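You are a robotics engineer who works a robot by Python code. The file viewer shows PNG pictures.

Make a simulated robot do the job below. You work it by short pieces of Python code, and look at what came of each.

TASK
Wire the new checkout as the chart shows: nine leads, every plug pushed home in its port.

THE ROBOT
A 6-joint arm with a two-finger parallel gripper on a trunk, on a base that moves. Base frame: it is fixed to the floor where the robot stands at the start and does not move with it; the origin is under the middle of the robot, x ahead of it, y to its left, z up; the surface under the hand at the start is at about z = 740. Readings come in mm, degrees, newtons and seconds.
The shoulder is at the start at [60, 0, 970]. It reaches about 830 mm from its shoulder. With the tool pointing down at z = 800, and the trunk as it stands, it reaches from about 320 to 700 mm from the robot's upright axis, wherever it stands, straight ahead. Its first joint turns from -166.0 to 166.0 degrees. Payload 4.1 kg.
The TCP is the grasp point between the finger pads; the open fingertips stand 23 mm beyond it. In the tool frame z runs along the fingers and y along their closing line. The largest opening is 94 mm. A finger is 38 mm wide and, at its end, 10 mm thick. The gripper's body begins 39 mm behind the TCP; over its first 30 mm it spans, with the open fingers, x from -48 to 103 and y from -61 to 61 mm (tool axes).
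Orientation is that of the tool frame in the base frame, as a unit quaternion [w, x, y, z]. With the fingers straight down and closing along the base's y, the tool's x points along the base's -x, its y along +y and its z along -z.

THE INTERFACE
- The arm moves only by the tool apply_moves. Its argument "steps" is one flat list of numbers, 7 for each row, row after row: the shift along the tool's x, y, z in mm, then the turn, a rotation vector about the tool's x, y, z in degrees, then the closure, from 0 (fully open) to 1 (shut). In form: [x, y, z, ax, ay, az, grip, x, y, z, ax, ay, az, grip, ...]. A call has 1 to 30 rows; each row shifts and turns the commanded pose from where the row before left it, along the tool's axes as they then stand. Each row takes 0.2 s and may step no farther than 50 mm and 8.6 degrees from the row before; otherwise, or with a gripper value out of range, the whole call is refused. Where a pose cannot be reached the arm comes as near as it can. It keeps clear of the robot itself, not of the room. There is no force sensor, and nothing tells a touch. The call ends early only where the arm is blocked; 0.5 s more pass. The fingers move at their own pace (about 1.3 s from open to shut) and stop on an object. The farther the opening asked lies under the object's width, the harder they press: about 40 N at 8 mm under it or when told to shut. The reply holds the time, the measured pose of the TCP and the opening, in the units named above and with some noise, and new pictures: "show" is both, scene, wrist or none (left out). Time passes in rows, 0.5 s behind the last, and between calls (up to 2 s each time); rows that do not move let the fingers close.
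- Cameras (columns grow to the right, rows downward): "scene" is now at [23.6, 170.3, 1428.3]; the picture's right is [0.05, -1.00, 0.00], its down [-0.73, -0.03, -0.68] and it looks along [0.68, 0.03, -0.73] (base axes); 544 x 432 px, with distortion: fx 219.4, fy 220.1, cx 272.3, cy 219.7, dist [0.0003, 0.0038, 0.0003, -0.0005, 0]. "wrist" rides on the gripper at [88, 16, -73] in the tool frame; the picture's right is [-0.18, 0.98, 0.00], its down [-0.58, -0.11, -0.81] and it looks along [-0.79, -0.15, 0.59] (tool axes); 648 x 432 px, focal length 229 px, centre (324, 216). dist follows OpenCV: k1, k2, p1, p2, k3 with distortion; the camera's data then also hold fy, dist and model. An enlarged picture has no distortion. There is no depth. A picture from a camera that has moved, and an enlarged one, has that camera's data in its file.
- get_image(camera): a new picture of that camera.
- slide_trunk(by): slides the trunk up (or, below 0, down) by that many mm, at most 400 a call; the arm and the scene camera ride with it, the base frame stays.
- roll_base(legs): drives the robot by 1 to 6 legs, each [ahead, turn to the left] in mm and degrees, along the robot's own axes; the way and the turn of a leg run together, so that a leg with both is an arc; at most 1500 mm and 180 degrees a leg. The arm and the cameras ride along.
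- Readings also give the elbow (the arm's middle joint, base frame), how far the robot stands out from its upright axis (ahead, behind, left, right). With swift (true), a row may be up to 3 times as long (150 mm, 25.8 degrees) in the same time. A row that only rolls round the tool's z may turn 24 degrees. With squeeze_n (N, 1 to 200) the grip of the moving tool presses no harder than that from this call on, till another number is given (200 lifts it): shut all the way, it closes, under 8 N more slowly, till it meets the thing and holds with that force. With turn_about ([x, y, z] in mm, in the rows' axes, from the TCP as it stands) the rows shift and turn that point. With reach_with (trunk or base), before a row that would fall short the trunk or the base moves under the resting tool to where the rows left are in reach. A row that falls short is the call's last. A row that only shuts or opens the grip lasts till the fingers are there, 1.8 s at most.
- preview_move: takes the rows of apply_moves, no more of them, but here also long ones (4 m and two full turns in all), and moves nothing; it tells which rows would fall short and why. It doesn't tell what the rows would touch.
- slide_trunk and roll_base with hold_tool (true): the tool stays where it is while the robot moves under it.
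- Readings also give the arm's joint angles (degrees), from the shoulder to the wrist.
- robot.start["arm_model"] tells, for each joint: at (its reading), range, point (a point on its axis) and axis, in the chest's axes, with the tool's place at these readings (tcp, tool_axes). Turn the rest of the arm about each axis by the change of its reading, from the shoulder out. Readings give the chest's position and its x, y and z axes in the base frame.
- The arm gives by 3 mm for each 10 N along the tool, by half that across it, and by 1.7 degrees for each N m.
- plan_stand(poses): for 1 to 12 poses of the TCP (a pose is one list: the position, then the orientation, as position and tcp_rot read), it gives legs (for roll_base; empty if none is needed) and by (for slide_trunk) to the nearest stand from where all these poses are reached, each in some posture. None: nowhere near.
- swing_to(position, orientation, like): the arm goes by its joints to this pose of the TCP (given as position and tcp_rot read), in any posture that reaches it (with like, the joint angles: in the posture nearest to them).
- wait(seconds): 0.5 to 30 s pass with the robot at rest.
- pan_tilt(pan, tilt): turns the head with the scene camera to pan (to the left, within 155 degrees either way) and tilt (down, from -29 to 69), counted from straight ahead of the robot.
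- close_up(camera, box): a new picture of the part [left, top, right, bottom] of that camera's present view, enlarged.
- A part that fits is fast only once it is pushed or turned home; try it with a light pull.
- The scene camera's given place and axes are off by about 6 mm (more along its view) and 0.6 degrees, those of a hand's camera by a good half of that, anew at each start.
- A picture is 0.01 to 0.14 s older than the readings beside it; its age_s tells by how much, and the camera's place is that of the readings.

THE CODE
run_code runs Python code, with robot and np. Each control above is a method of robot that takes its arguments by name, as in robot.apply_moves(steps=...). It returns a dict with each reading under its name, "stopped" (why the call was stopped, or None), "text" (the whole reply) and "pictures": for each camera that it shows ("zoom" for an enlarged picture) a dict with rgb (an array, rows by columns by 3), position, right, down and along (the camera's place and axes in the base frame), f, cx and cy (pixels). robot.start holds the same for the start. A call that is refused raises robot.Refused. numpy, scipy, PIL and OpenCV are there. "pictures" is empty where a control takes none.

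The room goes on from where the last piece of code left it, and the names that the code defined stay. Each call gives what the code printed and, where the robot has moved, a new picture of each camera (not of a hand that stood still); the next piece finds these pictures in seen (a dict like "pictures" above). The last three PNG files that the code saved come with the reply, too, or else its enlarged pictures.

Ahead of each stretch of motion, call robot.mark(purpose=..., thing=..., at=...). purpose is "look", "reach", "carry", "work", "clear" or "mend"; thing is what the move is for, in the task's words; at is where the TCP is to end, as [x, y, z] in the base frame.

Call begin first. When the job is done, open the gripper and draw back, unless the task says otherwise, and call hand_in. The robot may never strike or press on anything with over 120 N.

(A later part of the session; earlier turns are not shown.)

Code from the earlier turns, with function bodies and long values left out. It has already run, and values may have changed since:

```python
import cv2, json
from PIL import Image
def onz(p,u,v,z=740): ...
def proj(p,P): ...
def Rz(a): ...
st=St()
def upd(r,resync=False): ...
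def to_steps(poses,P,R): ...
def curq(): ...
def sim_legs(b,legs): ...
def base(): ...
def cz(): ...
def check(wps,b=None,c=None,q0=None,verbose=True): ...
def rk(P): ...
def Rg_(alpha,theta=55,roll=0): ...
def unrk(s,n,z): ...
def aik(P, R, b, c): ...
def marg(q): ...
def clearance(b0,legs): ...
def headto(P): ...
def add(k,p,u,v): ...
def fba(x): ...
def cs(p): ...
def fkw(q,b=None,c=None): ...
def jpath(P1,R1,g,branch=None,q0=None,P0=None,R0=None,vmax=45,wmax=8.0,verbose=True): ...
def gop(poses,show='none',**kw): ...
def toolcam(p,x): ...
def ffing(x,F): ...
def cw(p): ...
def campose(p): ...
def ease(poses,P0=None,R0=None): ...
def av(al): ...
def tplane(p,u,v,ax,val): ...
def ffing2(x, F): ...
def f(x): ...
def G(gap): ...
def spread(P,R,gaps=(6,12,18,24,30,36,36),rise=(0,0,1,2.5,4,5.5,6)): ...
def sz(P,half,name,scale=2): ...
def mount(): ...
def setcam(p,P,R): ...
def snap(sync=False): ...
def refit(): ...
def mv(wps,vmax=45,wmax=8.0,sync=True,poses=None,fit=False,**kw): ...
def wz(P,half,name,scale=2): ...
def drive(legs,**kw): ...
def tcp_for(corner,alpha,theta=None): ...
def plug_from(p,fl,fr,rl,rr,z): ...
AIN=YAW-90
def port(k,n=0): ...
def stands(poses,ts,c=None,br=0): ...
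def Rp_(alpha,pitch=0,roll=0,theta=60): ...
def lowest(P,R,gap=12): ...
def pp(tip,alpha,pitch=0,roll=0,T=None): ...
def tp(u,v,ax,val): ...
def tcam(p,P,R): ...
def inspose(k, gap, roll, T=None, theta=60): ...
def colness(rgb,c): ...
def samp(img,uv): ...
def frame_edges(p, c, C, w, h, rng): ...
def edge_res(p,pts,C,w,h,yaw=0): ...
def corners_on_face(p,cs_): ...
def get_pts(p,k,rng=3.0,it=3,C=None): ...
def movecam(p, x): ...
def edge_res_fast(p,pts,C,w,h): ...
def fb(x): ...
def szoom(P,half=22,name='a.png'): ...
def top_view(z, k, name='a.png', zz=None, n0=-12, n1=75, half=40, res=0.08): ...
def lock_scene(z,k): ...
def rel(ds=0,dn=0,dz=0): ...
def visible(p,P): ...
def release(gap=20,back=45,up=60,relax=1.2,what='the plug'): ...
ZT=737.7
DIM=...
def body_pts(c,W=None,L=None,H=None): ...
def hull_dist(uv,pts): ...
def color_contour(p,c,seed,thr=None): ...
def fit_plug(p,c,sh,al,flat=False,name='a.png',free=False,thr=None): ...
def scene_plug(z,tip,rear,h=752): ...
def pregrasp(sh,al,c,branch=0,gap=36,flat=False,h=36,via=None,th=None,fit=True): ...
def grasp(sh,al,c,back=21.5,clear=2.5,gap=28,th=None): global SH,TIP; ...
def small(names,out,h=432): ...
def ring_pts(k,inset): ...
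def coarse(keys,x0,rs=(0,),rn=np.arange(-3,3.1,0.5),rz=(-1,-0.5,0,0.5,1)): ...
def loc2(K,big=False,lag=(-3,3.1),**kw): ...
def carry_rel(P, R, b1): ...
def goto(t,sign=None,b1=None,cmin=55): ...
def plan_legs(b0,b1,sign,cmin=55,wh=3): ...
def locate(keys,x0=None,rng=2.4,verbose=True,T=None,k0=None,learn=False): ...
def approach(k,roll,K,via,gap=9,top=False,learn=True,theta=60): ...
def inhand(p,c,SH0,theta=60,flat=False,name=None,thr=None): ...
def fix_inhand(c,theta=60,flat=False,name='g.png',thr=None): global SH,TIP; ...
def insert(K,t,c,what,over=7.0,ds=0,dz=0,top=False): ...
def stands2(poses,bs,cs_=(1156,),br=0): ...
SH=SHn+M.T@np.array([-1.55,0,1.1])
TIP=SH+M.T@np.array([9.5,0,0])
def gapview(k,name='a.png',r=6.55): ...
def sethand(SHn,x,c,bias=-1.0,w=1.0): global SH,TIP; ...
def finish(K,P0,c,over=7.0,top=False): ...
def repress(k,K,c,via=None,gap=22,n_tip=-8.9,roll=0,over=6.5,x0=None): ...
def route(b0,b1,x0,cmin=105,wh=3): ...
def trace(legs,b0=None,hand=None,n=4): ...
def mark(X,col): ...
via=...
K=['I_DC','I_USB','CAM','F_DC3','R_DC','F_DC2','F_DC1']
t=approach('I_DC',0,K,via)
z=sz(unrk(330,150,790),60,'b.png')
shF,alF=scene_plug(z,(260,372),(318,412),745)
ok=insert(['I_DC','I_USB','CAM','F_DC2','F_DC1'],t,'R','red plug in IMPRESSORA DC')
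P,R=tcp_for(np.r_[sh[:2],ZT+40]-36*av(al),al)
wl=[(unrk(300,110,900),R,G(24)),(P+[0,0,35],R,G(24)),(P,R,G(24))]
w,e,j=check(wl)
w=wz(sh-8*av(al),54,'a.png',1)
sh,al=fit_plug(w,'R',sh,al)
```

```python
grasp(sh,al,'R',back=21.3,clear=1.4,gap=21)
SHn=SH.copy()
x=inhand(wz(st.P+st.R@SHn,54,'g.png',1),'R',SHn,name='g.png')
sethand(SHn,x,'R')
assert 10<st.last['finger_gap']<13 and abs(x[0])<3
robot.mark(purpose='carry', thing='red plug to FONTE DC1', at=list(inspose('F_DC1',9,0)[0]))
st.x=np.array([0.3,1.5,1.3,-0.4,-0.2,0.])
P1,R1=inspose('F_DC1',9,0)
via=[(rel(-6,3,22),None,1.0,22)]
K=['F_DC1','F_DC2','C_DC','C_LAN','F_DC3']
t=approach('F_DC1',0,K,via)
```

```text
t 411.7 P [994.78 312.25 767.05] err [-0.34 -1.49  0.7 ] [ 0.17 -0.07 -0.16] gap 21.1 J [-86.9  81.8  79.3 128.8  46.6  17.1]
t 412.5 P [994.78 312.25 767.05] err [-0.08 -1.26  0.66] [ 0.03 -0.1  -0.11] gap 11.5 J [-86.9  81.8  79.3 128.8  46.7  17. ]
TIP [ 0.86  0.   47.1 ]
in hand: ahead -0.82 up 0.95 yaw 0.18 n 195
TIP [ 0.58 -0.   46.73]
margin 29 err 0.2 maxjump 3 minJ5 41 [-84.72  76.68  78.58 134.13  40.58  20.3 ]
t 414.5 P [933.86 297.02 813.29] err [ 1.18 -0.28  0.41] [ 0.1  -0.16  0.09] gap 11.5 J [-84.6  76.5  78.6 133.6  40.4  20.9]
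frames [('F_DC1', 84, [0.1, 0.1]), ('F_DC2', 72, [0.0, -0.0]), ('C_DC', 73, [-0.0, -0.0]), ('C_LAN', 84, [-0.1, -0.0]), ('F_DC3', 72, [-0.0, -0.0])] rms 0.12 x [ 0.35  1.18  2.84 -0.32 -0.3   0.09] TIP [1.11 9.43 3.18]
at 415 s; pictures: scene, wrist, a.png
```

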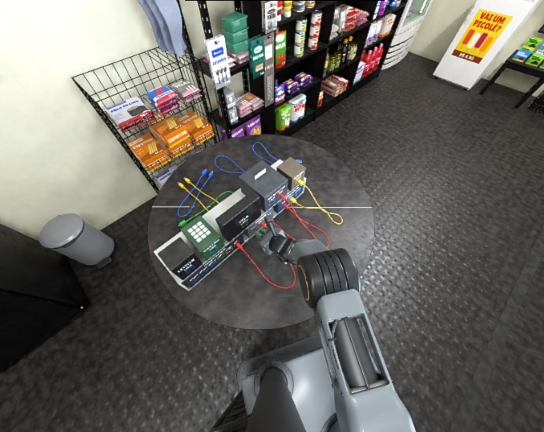

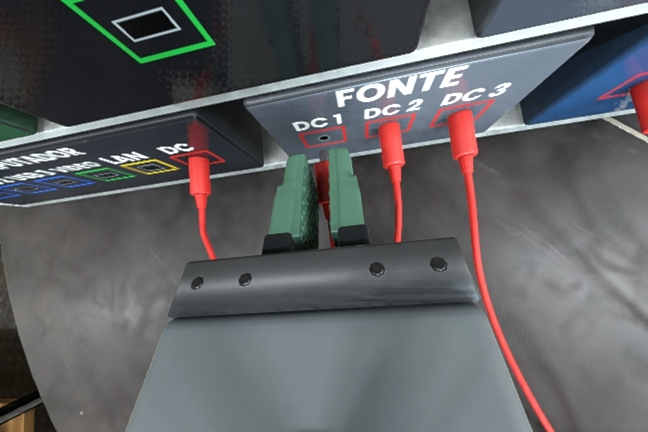

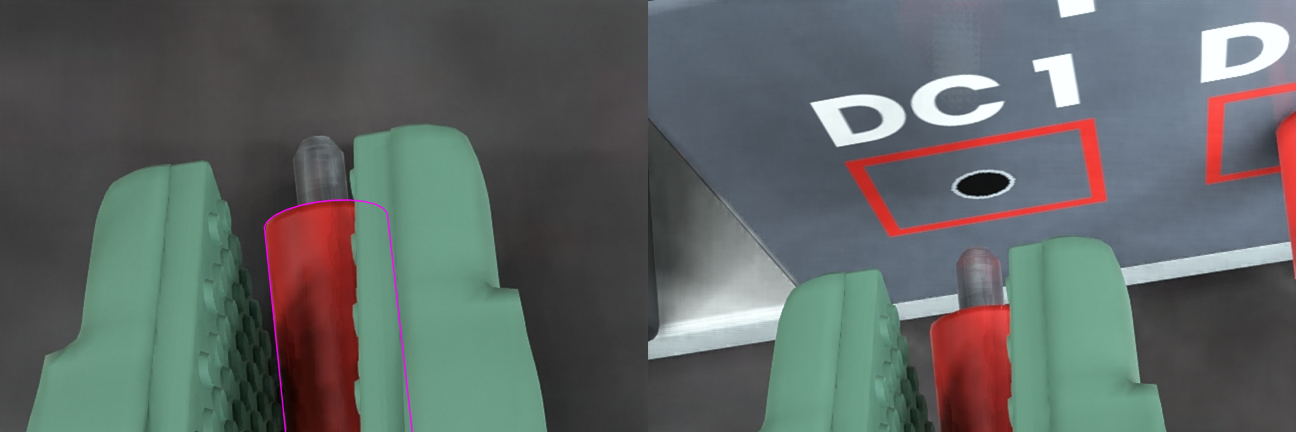

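```python
ok=insert(K,t,'R','red plug in FONTE DC1',dz=-0.2); print(ok)
```

```text
t 415.8 P [931.86 282.19 810.31] err [ 0.66  2.69 -0.16] [ 0.28 -0.25  0.09] gap 11.5 J [-85.3  78.3  74.8 132.6  38.6  23. ]
frames [('F_DC2', 72), ('C_DC', 71), ('C_LAN', 84), ('F_DC3', 72)] rms 0.10 x [-0.1   4.88  1.25 -0.19 -0.3   0.01] TIP [-0.52 -1.51 -1.53]
t 416.9 P [931.23 271.81 810.31] err [ 1.62  5.97 -0.47] [ 0.57 -0.31  0.25] gap 11.5 J [-85.7  79.2  72.4 131.2  37.2  25. ]
frames [('F_DC2', 72), ('C_DC', 71), ('C_LAN', 84), ('F_DC3', 72)] rms 0.12 x [-0.19  6.86  1.54  0.03 -0.37  0.18] TIP [-0.28 -9.33 -1.44]
t 417.8 P [931.7  279.67 810.31] err [ 0.89 -1.08 -0.09] [-0.25 -0.18  0.11] gap 11.5 J [-85.5  79.   73.1 132.3  38.4  23.7]
frames [('F_DC2', 72), ('C_DC', 71), ('C_LAN', 84), ('F_DC3', 72)] rms 0.11 x [ 0.02  0.69  0.94 -0.62 -0.28  0.19] TIP [-0.26 -9.23 -1.39]
depth pressed -9.33, pulled -9.23
True
at 418 s; pictures: scene, wrist, a.png
```

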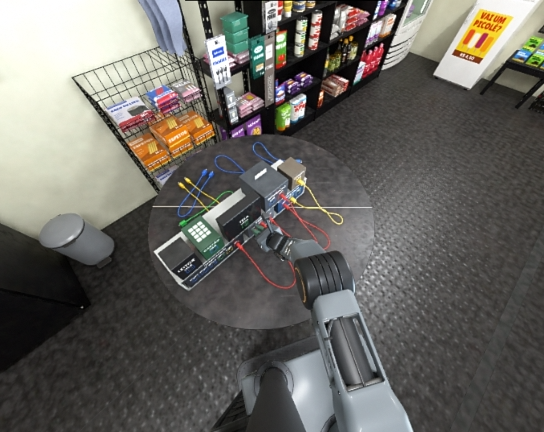

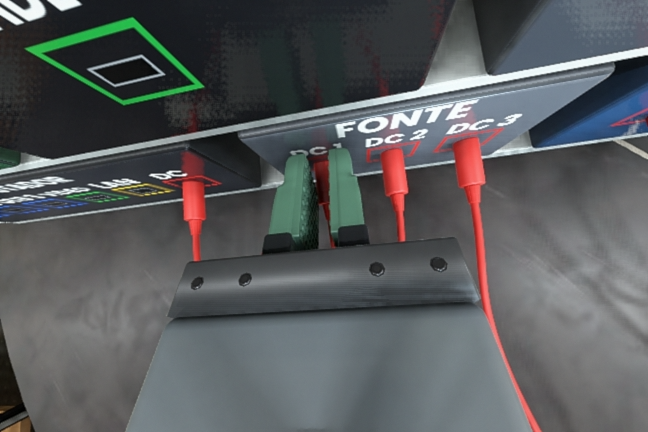

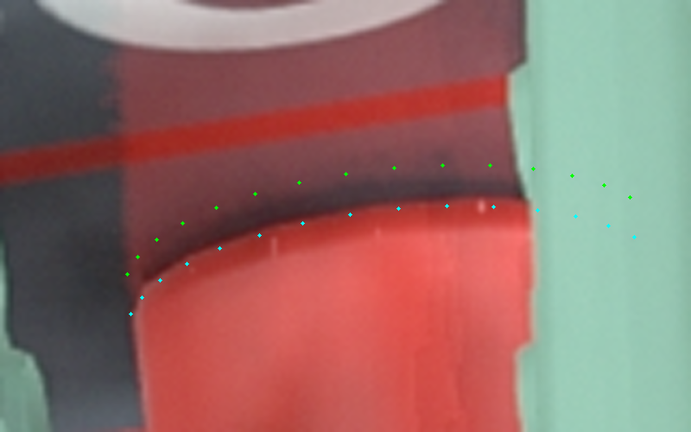

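```python
release(gap=21,back=45,up=70,relax=1.5,what='red plug in FONTE DC1')
# nominal tip for a flat plug standing on edge
def tipnom(c,back=21.5,clear=2.5,H=None):
    H=DIM[c]['H'] if H is None else H
    P,R=tcp_for(np.array([-back,0,clear]),0); return R.T@(np.array([DIM[c]['tl'],0,H/2])-P)
TY=tipnom('Y'); print(TY)
def table(poses,bs,c=None):
    c=cz() if c is None else c
    for b in bs:
        S=[aik(P,R,b,c) for P,R in poses]
        print(np.round(b),' '.join(('%4d/%-4d'%(marg(s[0]),marg(s[1])) if s else '   x     ') for s in S), S[0][0].round() if S[0] else '')
pl=[inspose(k,-10,-90,TY) for k in ('C_LAN','C_VID','C_USB3','C_USB2','C_USB1','TELA','CARTAO','LEITOR','I_USB')]
print('C_LAN C_VID USB3 USB2 USB1 TELA CARTAO LEITOR I_USB')
table(pl,[np.array([x,y,h]) for h in (162,200) for y in (700,850) for x in (1250,1400,1550,1700)])
```

```text
t 420.4 P [935.   334.36 912.81] err [ 1.72 -0.01 -0.65] [-0.07 -0.24  0.1 ] gap 20.3 J [-82.   57.5  98.  130.8  41.6  21.5]
[ 2.63  0.   47.46]
C_LAN C_VID USB3 USB2 USB1 TELA CARTAO LEITOR I_USB
[1250  700  162]   -3/-3    -10/-10   -17/-17   -24/-24   -30/-30    -1/14    -12/-12   -29/-29    -8/30   [-106.   88.  100. -148.   97.  -86.]
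[1400  700  162]  -10/23     -4/16      2/9       2/2      -4/-4     -8/32     -2/14     -2/-2      6/37   [ -80.   88.   93. -175.   92.  -90.]
[1550  700  162]   -3/25     -7/27    -12/28    -14/26     -8/21      6/36     -8/34    -10/22      x      [-62.  92.  73. 167.  76. -87.]
[1700  700  162]    x         8/13      3/19      0/23     -4/25      x         6/34     -3/40      x      
[1250  850  162]   -3/-3     -8/-8    -13/-13   -18/-18   -22/-22     5/8     -10/-10   -21/-21   -11/24   [-107.   94.   67. -146.   74. -100.]
[1400  850  162]    0/14      3/9       5/5       0/0      -4/-4    -11/24      5/8      -3/-3     -1/4    [ -88.   97.   59. -165.   66.  -96.]
[1550  850  162]    x       -12/11     -8/15     -3/17      0/13      x       -11/24      0/14      x      
[1700  850  162]    x         x         x         x         x         x         x       -15/27      x      
[1250  700  200]   12/12     14/14     16/16     11/11      4/4      -4/13     15/15      5/5      -4/25   [ -68.   89.  106. -148.  103.  -82.]
[1400  700  200]  -14/17     -7/15      0/13      9/13     13/13     -4/27     -5/15     14/14     10/39   [ -38.   88.   99. -178.   97.  -90.]
[1550  700  200]    0/27     -3/28     -8/25    -13/21    -12/18     10/38     -4/29    -13/20      x      [-20.  91.  79. 163.  80. -87.]
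[1700  700  200]   10/10     11/18      7/22      3/25     -1/27      x         9/37      0/36      x      [-10. 108.  33. 147.  55. -69.]
[1250  850  200]   16/26     22/26     23/23     18/18     13/13      3/36     23/27     14/14    -14/39   [ -69.   91.   78. -148.   81.  -96.]
[1400  850  200]   -3/24      1/25      6/26     12/26     17/26    -14/38      3/38     16/34      0/25   [ -49.   93.   70. -167.   74.  -94.]
[1550  850  200]  -11/14    -15/18    -11/21     -6/23     -1/24      0/21    -14/37     -3/40      x      [-33. 104.  42. 176.  56. -88.]
[1700  850  200]    x         x         x         x       -13/13      x         1/12    -12/33      x
at 420 s; pictures: scene, wrist
```

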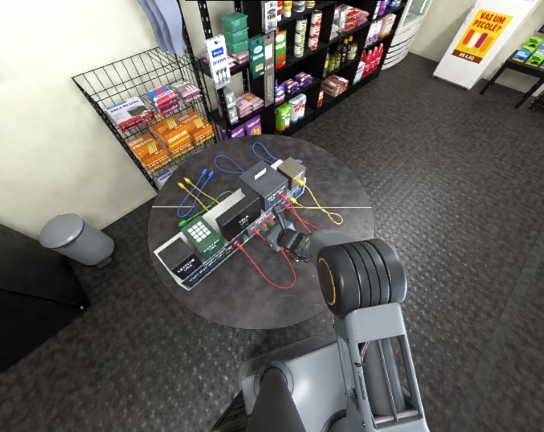

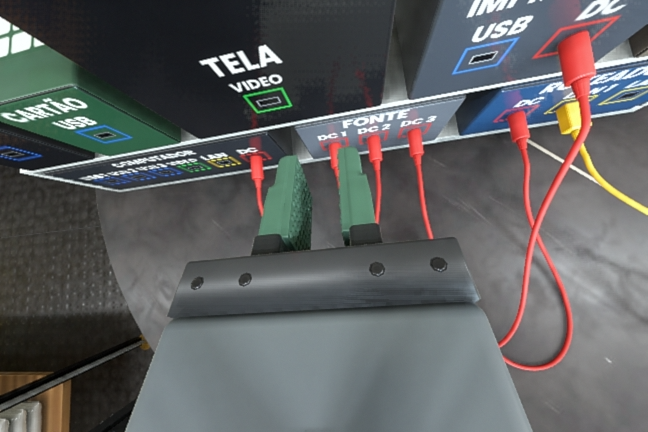

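```python
for k in ('I_USB','TELA'):
    P1,R1=inspose(k,60,-90,TY); P1=P1+[0,0,60]
    print(k,[(q.round(),round(marg(q))) for q in aik(P1,R1,base(),cz())])
    ps=jpath(P1,R1,st.g,branch=1)
    print('lowest',min(min(lowest(p,Rr)) for p,Rr,g in ps), 'min n of tip',min(rk(p+Rr@TY)[1] for p,Rr,g in ps))
    r=robot.preview_move(steps=to_steps(ps[:30],st.P,st.R)); print(r['text'])
```

```text
I_USB [(array([-81.,  66.,  96., 174.,  72., -88.]), -10), (array([-81.,  66.,  96.,  -6., -72.,  92.]), 22)]
q [-82.   57.5  98.  130.8  41.6  21.5] -> [-81.45  66.02  95.67  -6.21 -71.78  91.95] rows 20 marg 22 minz 815
lowest 784.78429074638 min n of tip 58.91655030544824
every row is in reach
TELA [(array([-100.,   62.,  110., -168.,   82.,  -92.]), -4), (array([-100.,   62.,  110.,   12.,  -82.,   88.]), 3)]
q [-82.   57.5  98.  130.8  41.6  21.5] -> [-99.59  62.14 110.07  12.35 -82.38  88.34] rows 21 marg 3 minz 808
lowest 779.3406065556159 min n of tip 58.96444169026341
every row is in reach
at 420 s; pictures: scene, wrist
```

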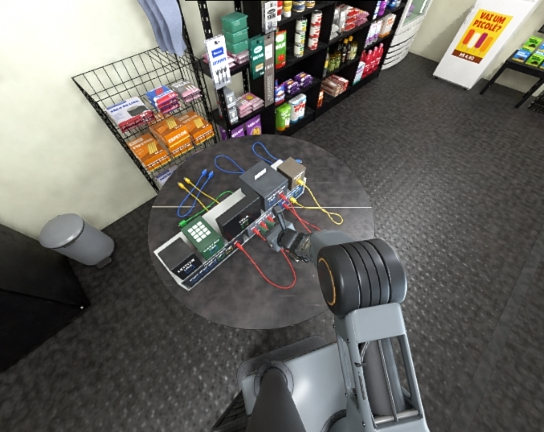

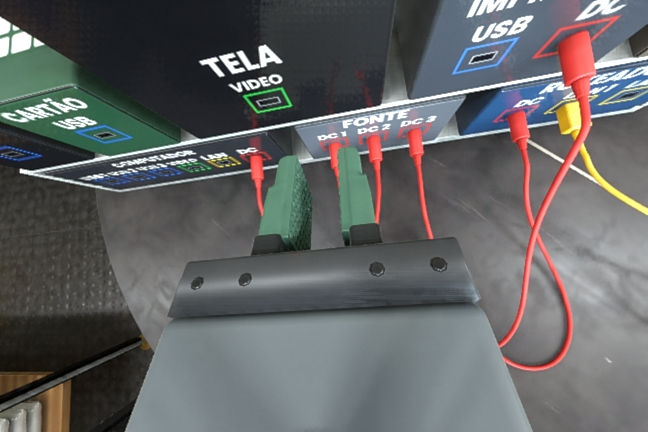

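```python
def gp(xy,al,h=2.5): return tcp_for(np.r_[xy,ZT+h]-21.5*av(al),al)
pl=[gp((950,-225),-90),gp((990,-225),-90),gp((840,-165),200),gp((852,-203),200),gp((1130,3),0),gp((1128,-38),0),(np.array([1000,-130,1450.]),Rg_(-110,60))]
print('Y1 Y2 Bd1 Bd2 G1 G2 lift')
bs=[np.array([x,y,h]) for h in (100,120) for y in (-150,0,150) for x in (1520,1600)]
table(pl,bs)
print([clearance(b,[[1,0]]) for b in bs])
z=sz([1000,-100,745],45,'a.png')
```

```text
Y1 Y2 Bd1 Bd2 G1 G2 lift
[1520 -150  100]   19/19     28/26     12/6       4/1       7/-7      8/-11    25/25   [-75.  98.  38.  65.  72.  46.]
[1600 -150  100]    x         x         7/7      14/14      x         x         x      
[1520    0  100]   12/12     12/12    -12/-5    -11/-5      9/-10     5/-7     17/17   [-90. 100.  34.  73.  63.  53.]
[1600    0  100]    x         x         x         x         x         x         x      
[1520  150  100]    x        -2/-2      x         x         x         x         0/0    
[1600  150  100]    x         x         x         x         x         x         x      
[1520 -150  120]   24/24     31/22     11/3       4/0      14/-6     15/-10    24/24   [-54.  93.  49.  66.  70.  40.]
[1600 -150  120]    x         x        18/18     17/15      x         x         x      
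[1520    0  120]   23/23     30/25    -12/-6    -12/-5     16/-11    14/-7     38/38   [-70.  94.  47.  77.  61.  45.]
[1600    0  120]    x         x         4/4     -12/-5      x         x        13/13   
[1520  150  120]    x        17/17     10/10      6/6       x         x        19/19   
[1600  150  120]    x         x         x         x         x         x         x      
[(190, 45), (255, 90), (111, 15), (184, 94), (61, 42), (139, 120), (257, 115), (322, 155), (175, 0), (247, 29), (119, 21), (196, 90)]
at 420 s; pictures: a.png
```

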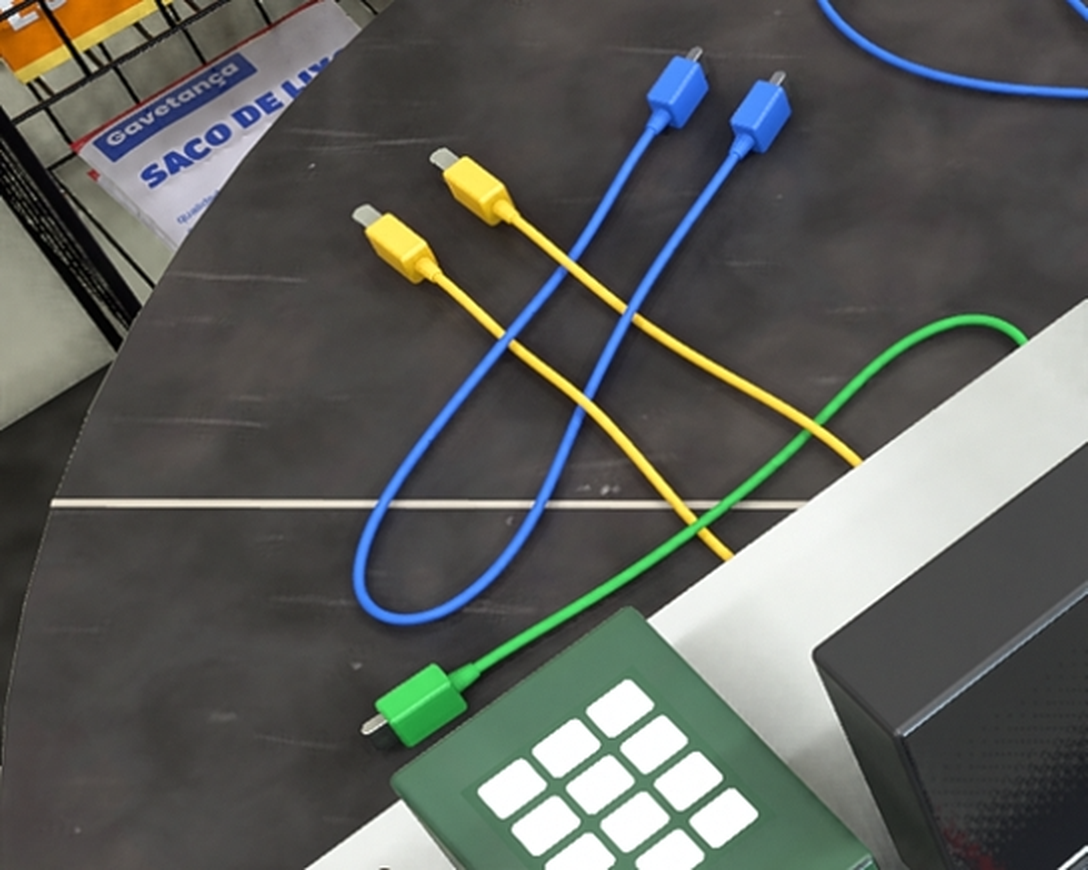

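```python
bs=[np.array([x,y,h]) for h in (108,116) for y in (-200,-150) for x in (1500,1535)]
table(pl,bs); print([clearance(b,[[1,0]]) for b in bs])
bD=np.array([1520,-170,112.])
legs=route(base(),bD,[[-700,-55],[-500,-10],[60,28]],cmin=70)
Ph=np.array([965,-130,1070.]); Rh=Rg_(-100,60)
hand=Rz(bD[2])[:2,:2].T@(Ph[:2]-bD[:2]); print(hand)
trace(legs,hand=hand,n=3)
Pc,Rc=carry_rel(Ph,Rh,bD); print(Pc,rk(Pc)); check([(Pc,Rc,G(34))])
```

```text
[1500 -200  108]   25/25     31/21     17/5      10/1      14/-2     16/-6     19/19   [-61.  93.  50.  63.  73.  38.]
[1535 -200  108]    7/7      26/26     22/11     14/6       x         x        18/18   [-62. 104.  25.  60.  78.  51.]
[1500 -150  108]   26/26     32/20      9/2       2/-1     17/-7     18/-10    25/25   [-66.  92.  53.  67.  69.  38.]
[1535 -150  108]   14/14     27/27     13/7       6/2       0/-6      4/-10    24/24   [-67. 101.  33.  64.  73.  49.]
[1500 -200  116]   26/26     32/19     17/4      10/0      16/-2     18/-5     19/19   [-53.  92.  53.  63.  72.  36.]
[1535 -200  116]   15/15     27/27     21/10     13/5       x         5/-6     18/18   [-53. 101.  33.  61.  77.  47.]
[1500 -150  116]   27/27     33/18      9/1       2/-1     19/-6     20/-10    25/25   [-58.  90.  57.  68.  68.  36.]
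[1535 -150  116]   19/19     28/26     13/6       5/1       7/-6      8/-10    24/24   [-58.  98.  39.  65.  72.  46.]
[(233, 120), (260, 130), (201, 72), (228, 83), (260, 141), (287, 156), (228, 96), (256, 111)]
legs [[-668, -61.5], [-498, -8.4], [73, 32.8]] end [1520.49 -170.24  112.1 ] clear (89, 80)
[244.99 499.6 ]
[1448.  667.  129.] corners x 1079.0 1817.0 y 299.0 1034.0 hand (array([905., 545.]), array([279., 296.]))
[1553.  472.  108.] corners x 1219.0 1888.0 y 145.0 799.0 hand (array([1002.,  549.]), array([376., 305.]))
[1584.  252.   88.] corners x 1306.0 1862.0 y -14.0 519.0 hand (array([1095.,  517.]), array([470., 279.]))
[1573.   87.   85.] corners x 1284.0 1863.0 y -192.0 366.0 hand (array([1097.,  375.]), array([481., 138.]))
[1554.  -78.   82.] corners x 1254.0 1855.0 y -368.0 212.0 hand (array([1093.,  233.]), array([486.,  -4.]))
[1528. -242.   79.] corners x 1217.0 1839.0 y -543.0 59.0 hand (array([1082.,   92.]), array([ 483., -146.]))
[1530. -218.   90.] corners x 1261.0 1799.0 y -475.0 39.0 hand (array([1029.,   25.]), array([ 434., -216.]))
[1527. -194.  101.] corners x 1215.0 1840.0 y -497.0 110.0 hand (array([990., -50.]), array([ 400., -293.]))
[1520. -170.  112.] corners x 1176.0 1865.0 y -508.0 168.0 hand (array([ 965., -131.]), array([ 380., -376.]))
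[ 814.54  508.31 1070.  ] [ 190.97  253.48 1070.  ]
margin 41 err 0.0 maxjump 14 minJ5 44 [-53.03  44.82  86.17  63.69  74.25  51.37]
at 420 s; pictures: none, as the robot has not moved
```

```python
bD=np.array([1515,-150,112.])
robot.mark(purpose='reach', thing='yellow lead for COMPUTADOR LAN to ROTEADOR LAN2', at=list(gp((950,-225),-90)[0]))
Pc,Rc=carry_rel(Ph,Rh,bD)
mv([(rel(-20,40,70),None,G(34)),(Pc,Rc,G(34))])
r=drive([[-668,-61.5]])
p=headto([1500,-500,0]); ps=cs(p)
legs=route(base(),bD,[[-480,-8],[60,30]],cmin=70); trace(legs,hand=hand,n=2)
```

```text
t 422.5 P [ 830.62  495.4  1070.  ] err [ 1.03  0.75 -1.74] [ 0.1   0.01 -0.26] gap 34.4 J [-54.9  43.3  89.1  65.1  72.1  50.8]
t 426.7 base [1590.5, 258.8, 88.4] pos [1094.2, 497.7, 1069.0] None ['cut short: leg 1']
refit n=1 [-0.12 -0.55 -0.49 -0.12  0.02 -0.13]
legs [[-511, -12.2], [99, 35.8]] end [1515.2  -149.49  112.  ] clear (96, 70)
[1570.    4.   82.] corners x 1270.0 1870.0 y -285.0 294.0 hand (array([1108.,  314.]), array([495.,  77.]))
[1522. -247.   76.] corners x 1201.0 1843.0 y -559.0 66.0 hand (array([1095.,  110.]), array([ 495., -127.]))
[1526. -198.   94.] corners x 1241.0 1812.0 y -472.0 77.0 hand (array([1010.,   11.]), array([ 416., -231.]))
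[1515. -149.  112.] corners x 1171.0 1860.0 y -487.0 188.0 hand (array([ 960., -109.]), array([ 374., -354.]))
at 430 s; pictures: scene, wrist
```

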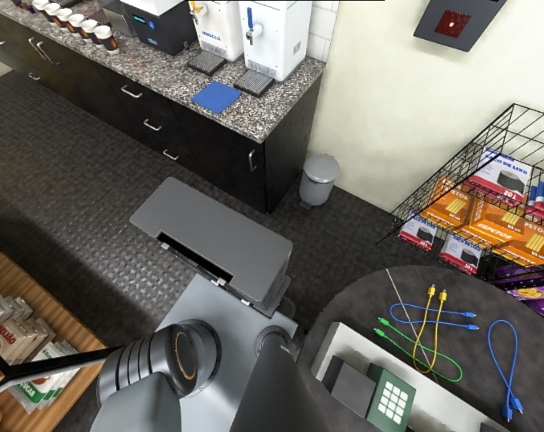

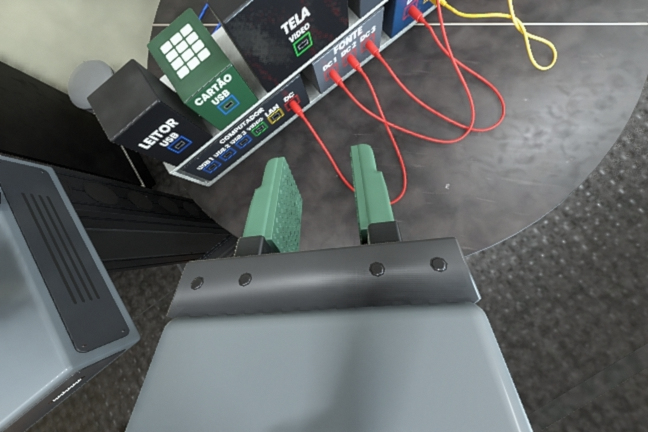

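```python
for nm,uv,h in (('cab floor',(268,214),0),('cab top',(262,142),900),('pedal',(303,208),20),('bin base',(314,207),0),('wire leg',(376,245),0)): print(nm,onz(ps,*uv,h).round())
z=sz([1700,-620,100],50,'a.png')
```

```text
cab floor [1857. -512.    0.]
cab top [1812. -414.  900.]
pedal [1630. -686.   20.]
bin base [1557. -748.    0.]
wire leg [1011. -677.    0.]
at 430 s; pictures: a.png
```

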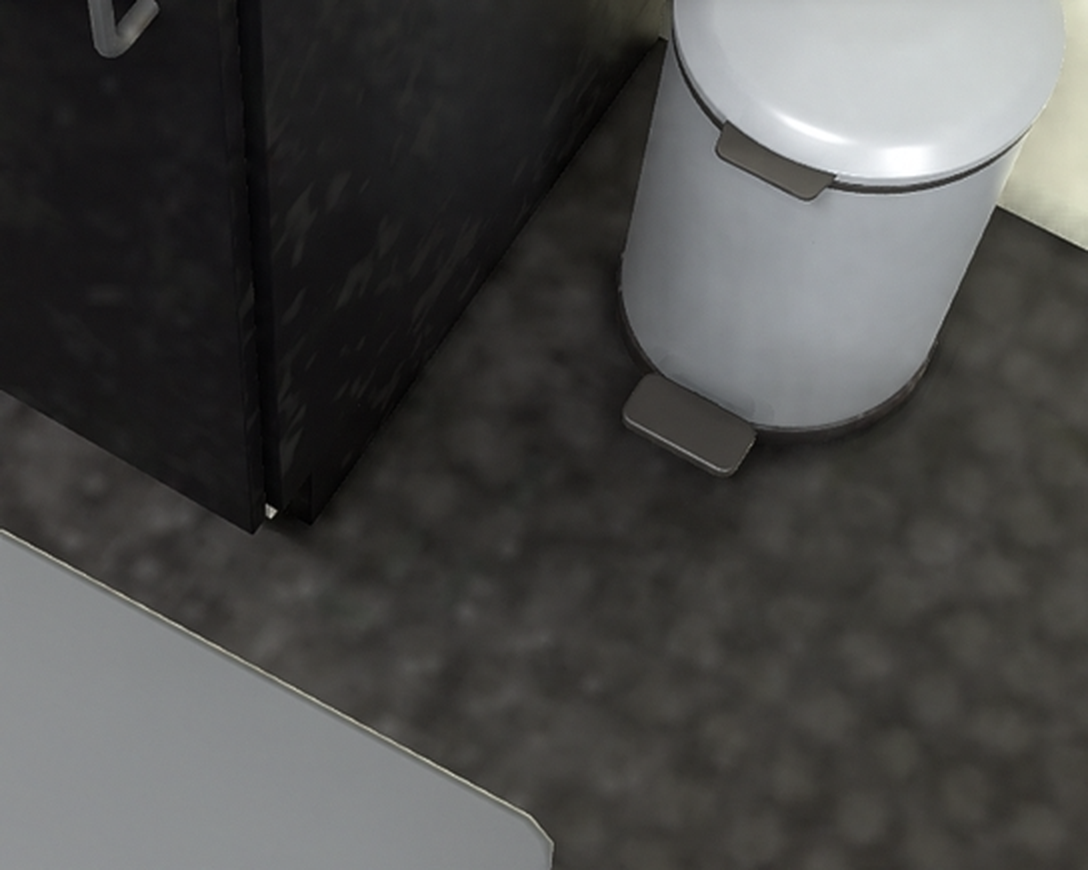

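```python
print(onz(z,252/2,533/2,80).round(),onz(z,313/2,523/2,0).round())
for L in ([-400,-8],[-420,-10],[-440,-10],[-420,-12]):
    b=sim_legs(base(),[L]); print(L,clearance(base(),[L]),[(Rz(b[2])[:2,:2]@[-256,y]+b[:2]).round() for y in(-268,268)])
    for c in (1156,1080,1030): table(pl,[b],c)
```

```text
[1852. -460.   80.] [1837. -522.    0.]
[-400, -8] (97, 98) [array([1773., -436.]), array([1245., -347.])]
[1551. -139.   80.]    x         7/7       1/1      -2/-2      x         x        13/13   
[1551. -139.   80.]    0/0       7/7       1/1      -2/-2      x         x         x      [-96. 100.  18.  62.  79.  63.]
[1551. -139.   80.]    7/7       7/7       1/1      -2/-2     -4/-8     -3/-12     x      [-96.  86.  38.  63.  76.  58.]
[-420, -10] (96, 97) [array([1753., -463.]), array([1228., -355.])]
[1542. -158.   78.]    x         7/7       1/1      -2/-2      x         x        14/14   
[1542. -158.   78.]    7/7       7/7       1/1      -2/-2      x         x         x      [-96.  96.  28.  62.  78.  58.]
[1542. -158.   78.]    7/7       7/7       1/1      -2/-2     -2/-6     -1/-10     x      [-96.  84.  42.  62.  77.  56.]
[-440, -10] (96, 98) [array([1751., -482.]), array([1226., -375.])]
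[1540. -178.   78.]    x         9/9       3/3       0/0       x         x        14/14   
[1540. -178.   78.]    8/8       9/9       3/3       0/0       x         x         x      [-94.  95.  28.  61.  79.  57.]
[1540. -178.   78.]    8/8       9/9       3/3       0/0      -2/-4     -1/-8      x      [-94.  84.  42.  61.  78.  55.]
[-420, -12] (95, 96) [array([1735., -469.]), array([1214., -343.])]
[1535. -157.   76.]    x         5/5       0/0      -5/-5      x         x        12/12   
[1535. -157.   76.]    4/4       5/5       0/0      -5/-5     -5/-6     -2/-10     x      [-98.  93.  34.  62.  77.  55.]
[1535. -157.   76.]    4/4       5/5       0/0      -5/-5      0/-6      0/-10     x      [-98.  82.  46.  63.  76.  54.]
at 430 s; pictures: none, as the robot has not moved
```

```python
legs=[[-220,-14],[-225,16]]
b=sim_legs(base(),legs); print(b,clearance(base(),legs),[(Rz(b[2])[:2,:2]@[-256,y]+b[:2]).round() for y in(-268,268)]); table(pl,[b])
r=drive(legs)
table(pl,[base()]); print(clearance(base(),[[1,0]]))
p=headto([970,-150,745])
z=sz([970,-170,745],45,'a.png')
```

```text
[1528.02 -180.49   90.4 ] (74, 50) [array([1798., -435.]), array([1262., -438.])]
[1528. -180.   90.]    x        21/21     15/12     11/6       x         x        20/20   
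t 433.9 base [1525.5, -186.4, 90.6] pos [1021.3, 34.4, 1069.1] None []
refit n=1 [ 0.1   0.08 -0.69 -0.08 -0.01  0.01]
[1526. -186.   91.]    x        22/22     16/12     12/6       x         x        20/20   
(187, 54)
at 438 s; pictures: scene, wrist, a.png
```

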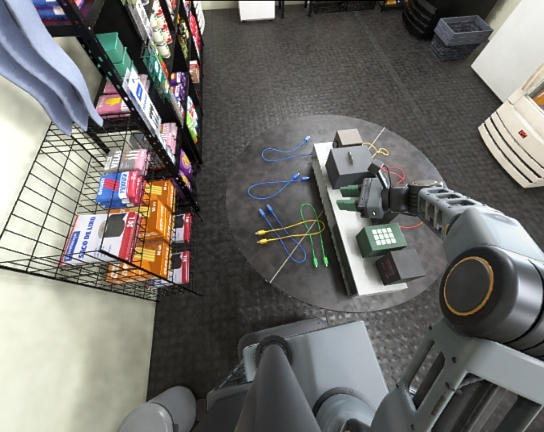

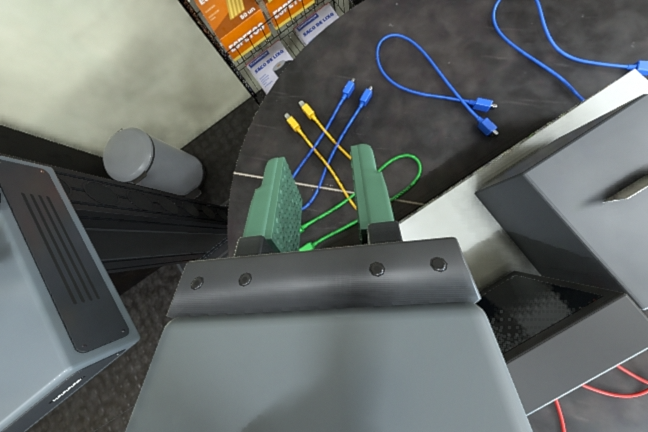

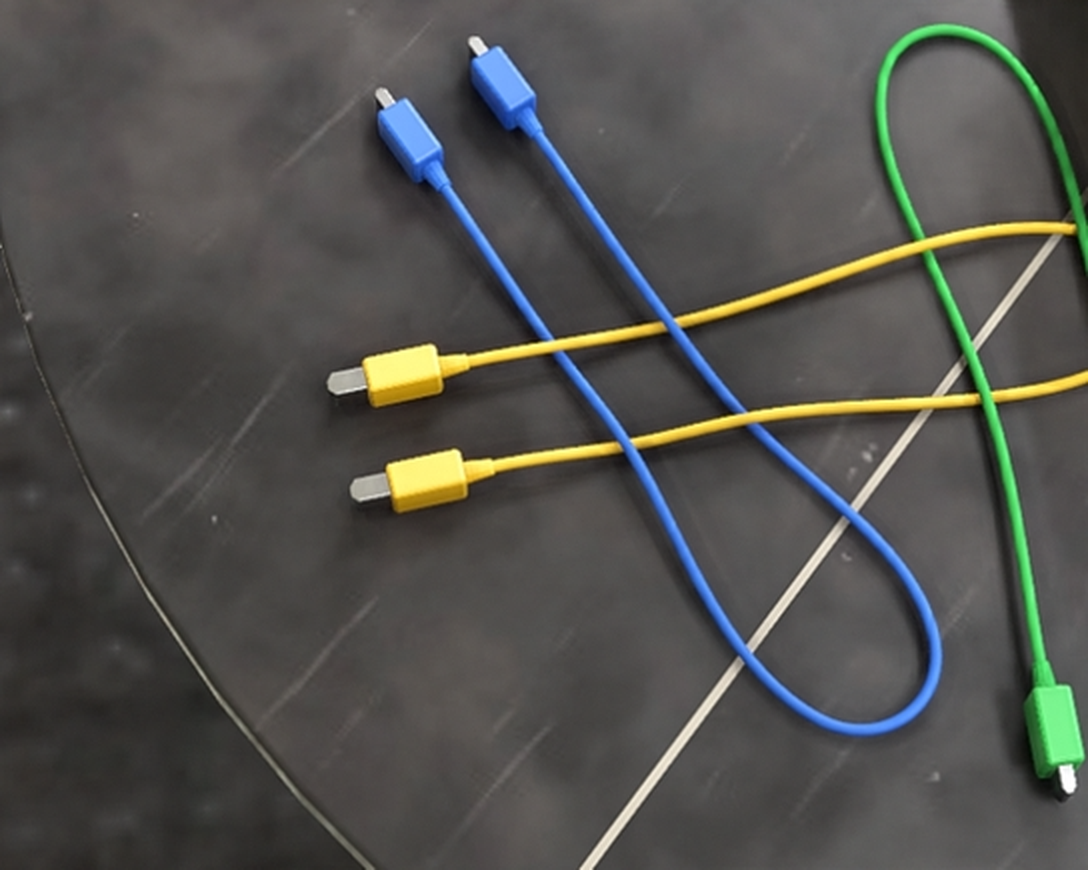

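```python
shW,alW=scene_plug(z,(327,386),(441,368),747)
shE,alE=scene_plug(z,(350,491),(466,473),747)
for c in (1156,1100): table([gp(shW[:2],alW),gp(shE[:2],alE)],[base()],c)
```

```text
scene plug [ 939.37 -228.31  747.  ] -91.6 len 40.0
scene plug [ 979.08 -226.92  747.  ] -91.9 len 39.9
[1526. -186.   91.]    x        22/22   
[1526. -186.   91.]   21/21     22/22   [-81.  92.  40.  63.  75.  50.]
at 438 s; pictures: none, as the robot has not moved
```

```python
sh,al=shW+0*av(alW),alW
P,R=tcp_for(np.r_[sh[:2],ZT+40]-22*av(al),al)
wl=[(np.r_[P[:2]+[15,15],1020],R,G(34)),(P+[0,0,60],R,G(34))]
w,e,j=check(wl); assert w>1 and e<1
mv(wl)
r=robot.slide_trunk(by=-60); upd(r,True); st.hist=[]; snap(True); refit(); print(cz(),st.P,P)
w=wz(np.r_[sh[:2],750]-6*av(al),60,'a.png',1)
sh,al=fit_plug(w,'Y',sh,al)
```

```text
margin 35 err 0.0 maxjump 7 minJ5 73 [-81.21  83.3   49.37  63.15  74.6   49.25]
t 440.7 P [ 940.26 -195.9   865.65] err [ 2.36  0.34 -1.12] [ 0.08 -0.23  0.04] gap 34.4 J [-81.2  83.2  49.9  63.1  74.3  49.2]
refit n=1 [-0.08 -0.19  0.1  -0.06  0.1  -0.15]
1096.5 [ 942.82 -196.59  805.3 ] [ 940.26 -195.9   805.65]
plug shoulder [ 942.69 -227.54] alpha -88.2 dW 0.57 dL 0.47 inliers 441
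at 442 s; pictures: scene, wrist, a.png
```

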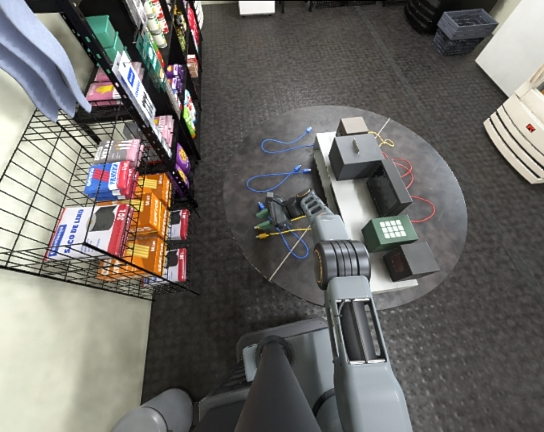

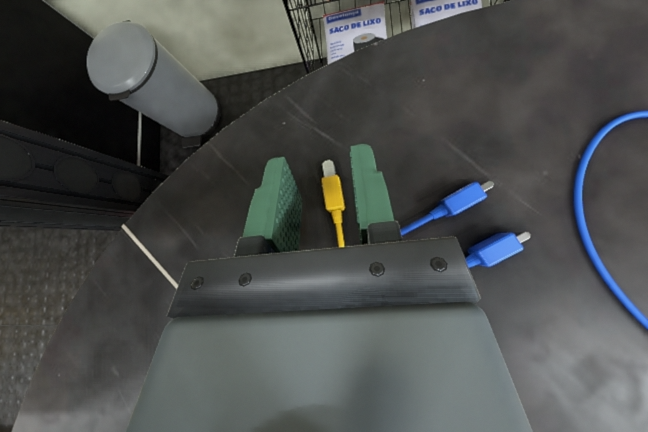

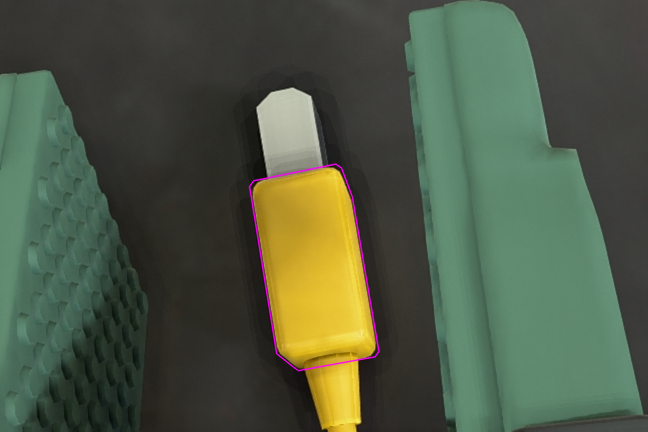

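```python
grasp(sh,al,'Y',back=21.8,clear=2.3)
SHn=SH.copy()
x=inhand(wz(st.P+st.R@SHn,54,'g.png',1),'Y',SHn,name='g.png',thr=40)
sethand(SHn,x,'Y',bias=0,w=0.5)
assert 9<st.last['finger_gap']<14
robot.mark(purpose='carry', thing='yellow lead to ROTEADOR LAN2', at=list(inspose('R_LAN2',9,90)[0]))
P0=st.P.copy(); R0=st.R.copy()
mv([(P0+[0,3,50],R0,1.0,25)])
r=robot.slide_trunk(by=59); upd(r,True); st.hist=[]; snap(True); refit()
wl=[(np.r_[960,-150,1100],R0,1.0,34)]
w,e,j=check(wl); assert w>2 and e<1
mv(wl)
z=sz([960,-100,800],70,'a.png')
```

```text
t 443.2 P [ 941.69 -195.33  767.95] err [-0.57  2.3  -0.41] [-0.36  0.39  0.03] gap 28.5 J [-81.   94.7  33.3  60.5  79.1  51.8]
t 444.4 P [ 941.69 -195.33  767.95] err [ 0.12  2.74 -0.64] [-0.35  0.31  0.07] gap 12.0 J [-81.   94.6  33.7  60.6  79.1  51.6]
TIP [ 2.95 -0.   47.62]
in hand: ahead 1.36 up 3.36 yaw 1.61 n 218
TIP [ 5.4  -0.   48.49]
t 445.8 P [ 941.69 -192.33  817.95] err [ 0.31  1.58 -2.04] [-0.3   0.35  0.  ] gap 12.0 J [-80.8  84.   46.   60.8  78.2  49.9]
refit n=1 [-0.28 -0.02 -0.42 -0.05  0.06  0.  ]
margin 27 err 0.0 maxjump 6 minJ5 79 [-76.6   52.52  65.46  57.02  87.58  58.81]
t 449.5 P [ 960. -150. 1100.] err [-1.12 -1.04  0.91] [ 0.07 -0.16 -0.17] gap 12.0 J [-76.7  52.9  64.5  57.   87.7  59.6]
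at 450 s; pictures: scene, wrist, g.png, a.png
```

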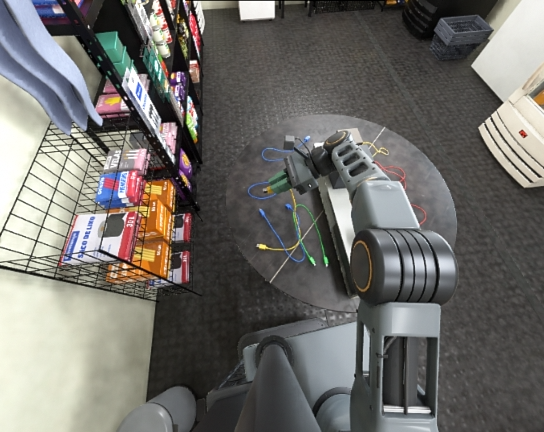

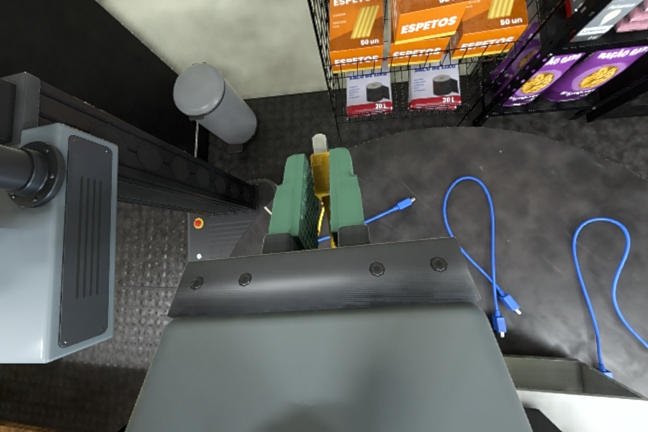

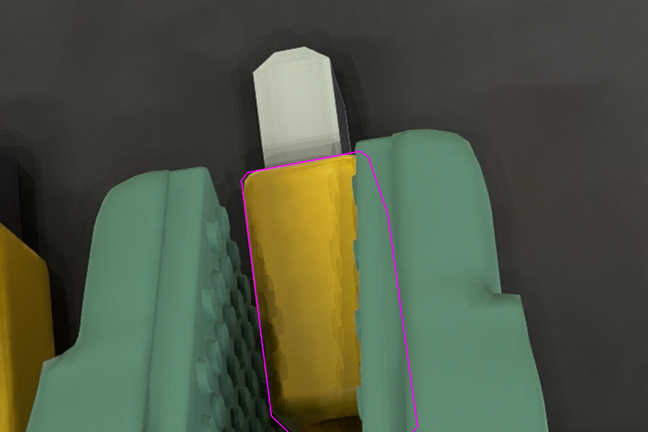

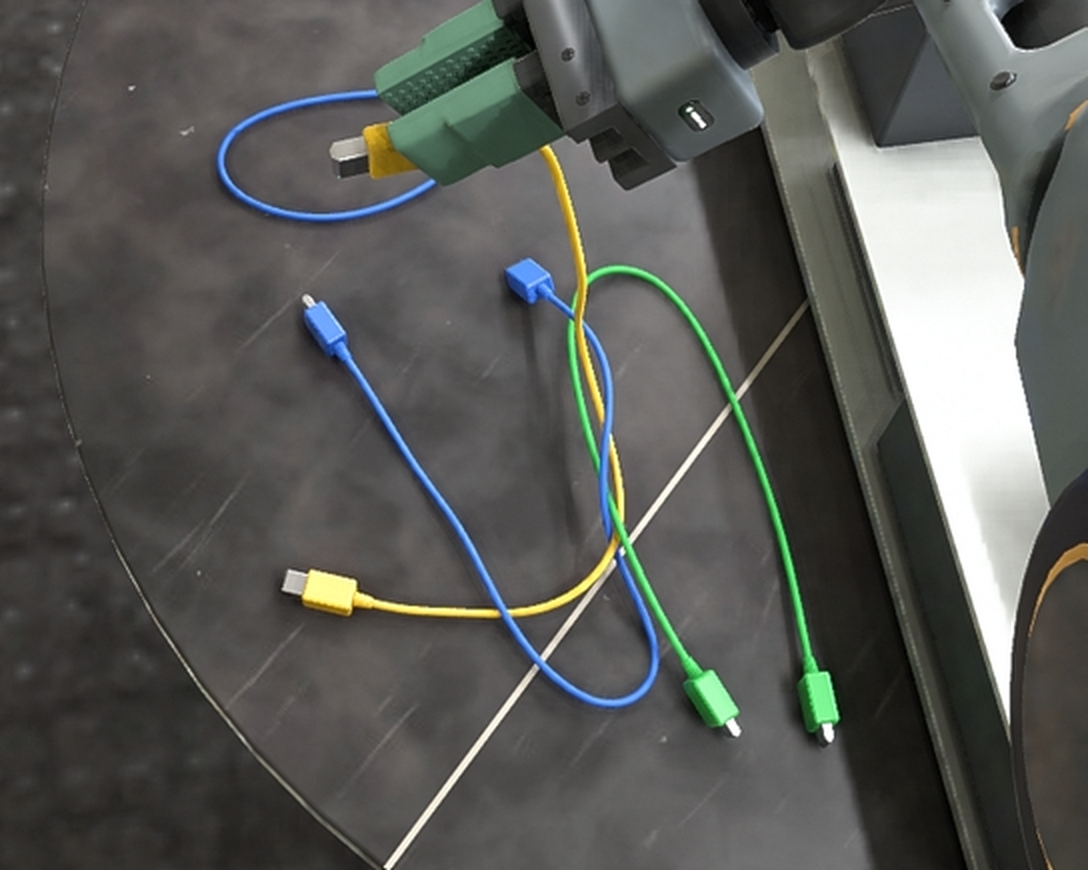

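```python
def sideview(c,name='b.png',flat=False,S=4,half=75):
    zs=szoom(st.P+st.R@SH); M=st.R@Rg_(0,60).T; C=st.P+st.R@SH
    u,v=proj(zs,C); u0,v0=int(u-half),int(v-half*0.8)
    im=cv2.resize(zs['rgb'][max(v0,0):v0+int(1.6*half),max(u0,0):u0+2*half],None,fx=S*1.5,fy=S*1.5,interpolation=cv2.INTER_CUBIC); k=S*1.5
    def px(X): a=(proj(zs,X)-[max(u0,0),max(v0,0)])*k; return (int(a[0]),int(a[1]))
    d=DIM[c]; W,H=(d['H'],d['W']) if flat else (d['W'],d['H'])
    ring=[C+M@np.array([0,a*W/2,b*H/2]) for a,b in((-1,-1),(-1,1),(1,1),(1,-1))]
    for i in range(4): cv2.line(im,px(ring[i]),px(ring[(i+1)%4]),(255,0,255),1); cv2.line(im,px(ring[i]),px(ring[i]-10*M[:,0]),(255,0,255),1)
    cv2.circle(im,px(st.P+st.R@TIP),3,(255,0,255),-1)
    g=st.last['finger_gap']/2
    for xx in (-19,19):
        for yy in (g,-g): cv2.circle(im,px(st.P+st.R@np.array([xx,yy,23])),3,(0,0,255),-1)
    Image.fromarray(im).save(name); print('px per mm',np.linalg.norm(np.array(px(C+10*M[:,0]))-px(C))/10,np.linalg.norm(np.array(px(C+10*M[:,2]))-px(C))/10)
    return zs
zs=sideview('Y')
wl=[(np.r_[985,-140,1300],R0,1.0,24)]
w,e,j=check(wl); assert w>2 and e<1
mv(wl)
z=sz([980,-100,850],70,'a.png')
```

```text
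px per mm 12.84562182223967 7.302739212103907
margin 13 err 0.0 maxjump 3 minJ5 89 [-75.04  38.79  54.9   58.26 102.    78.54]
t 451.9 P [ 985. -140. 1300.] err [-3.15 -1.89  0.04] [ 0.02 -0.27 -0.08] gap 12.0 J [-75.3  39.5  53.6  58.3 101.9  79.5]
at 452 s; pictures: scene, wrist, b.png, a.png
```

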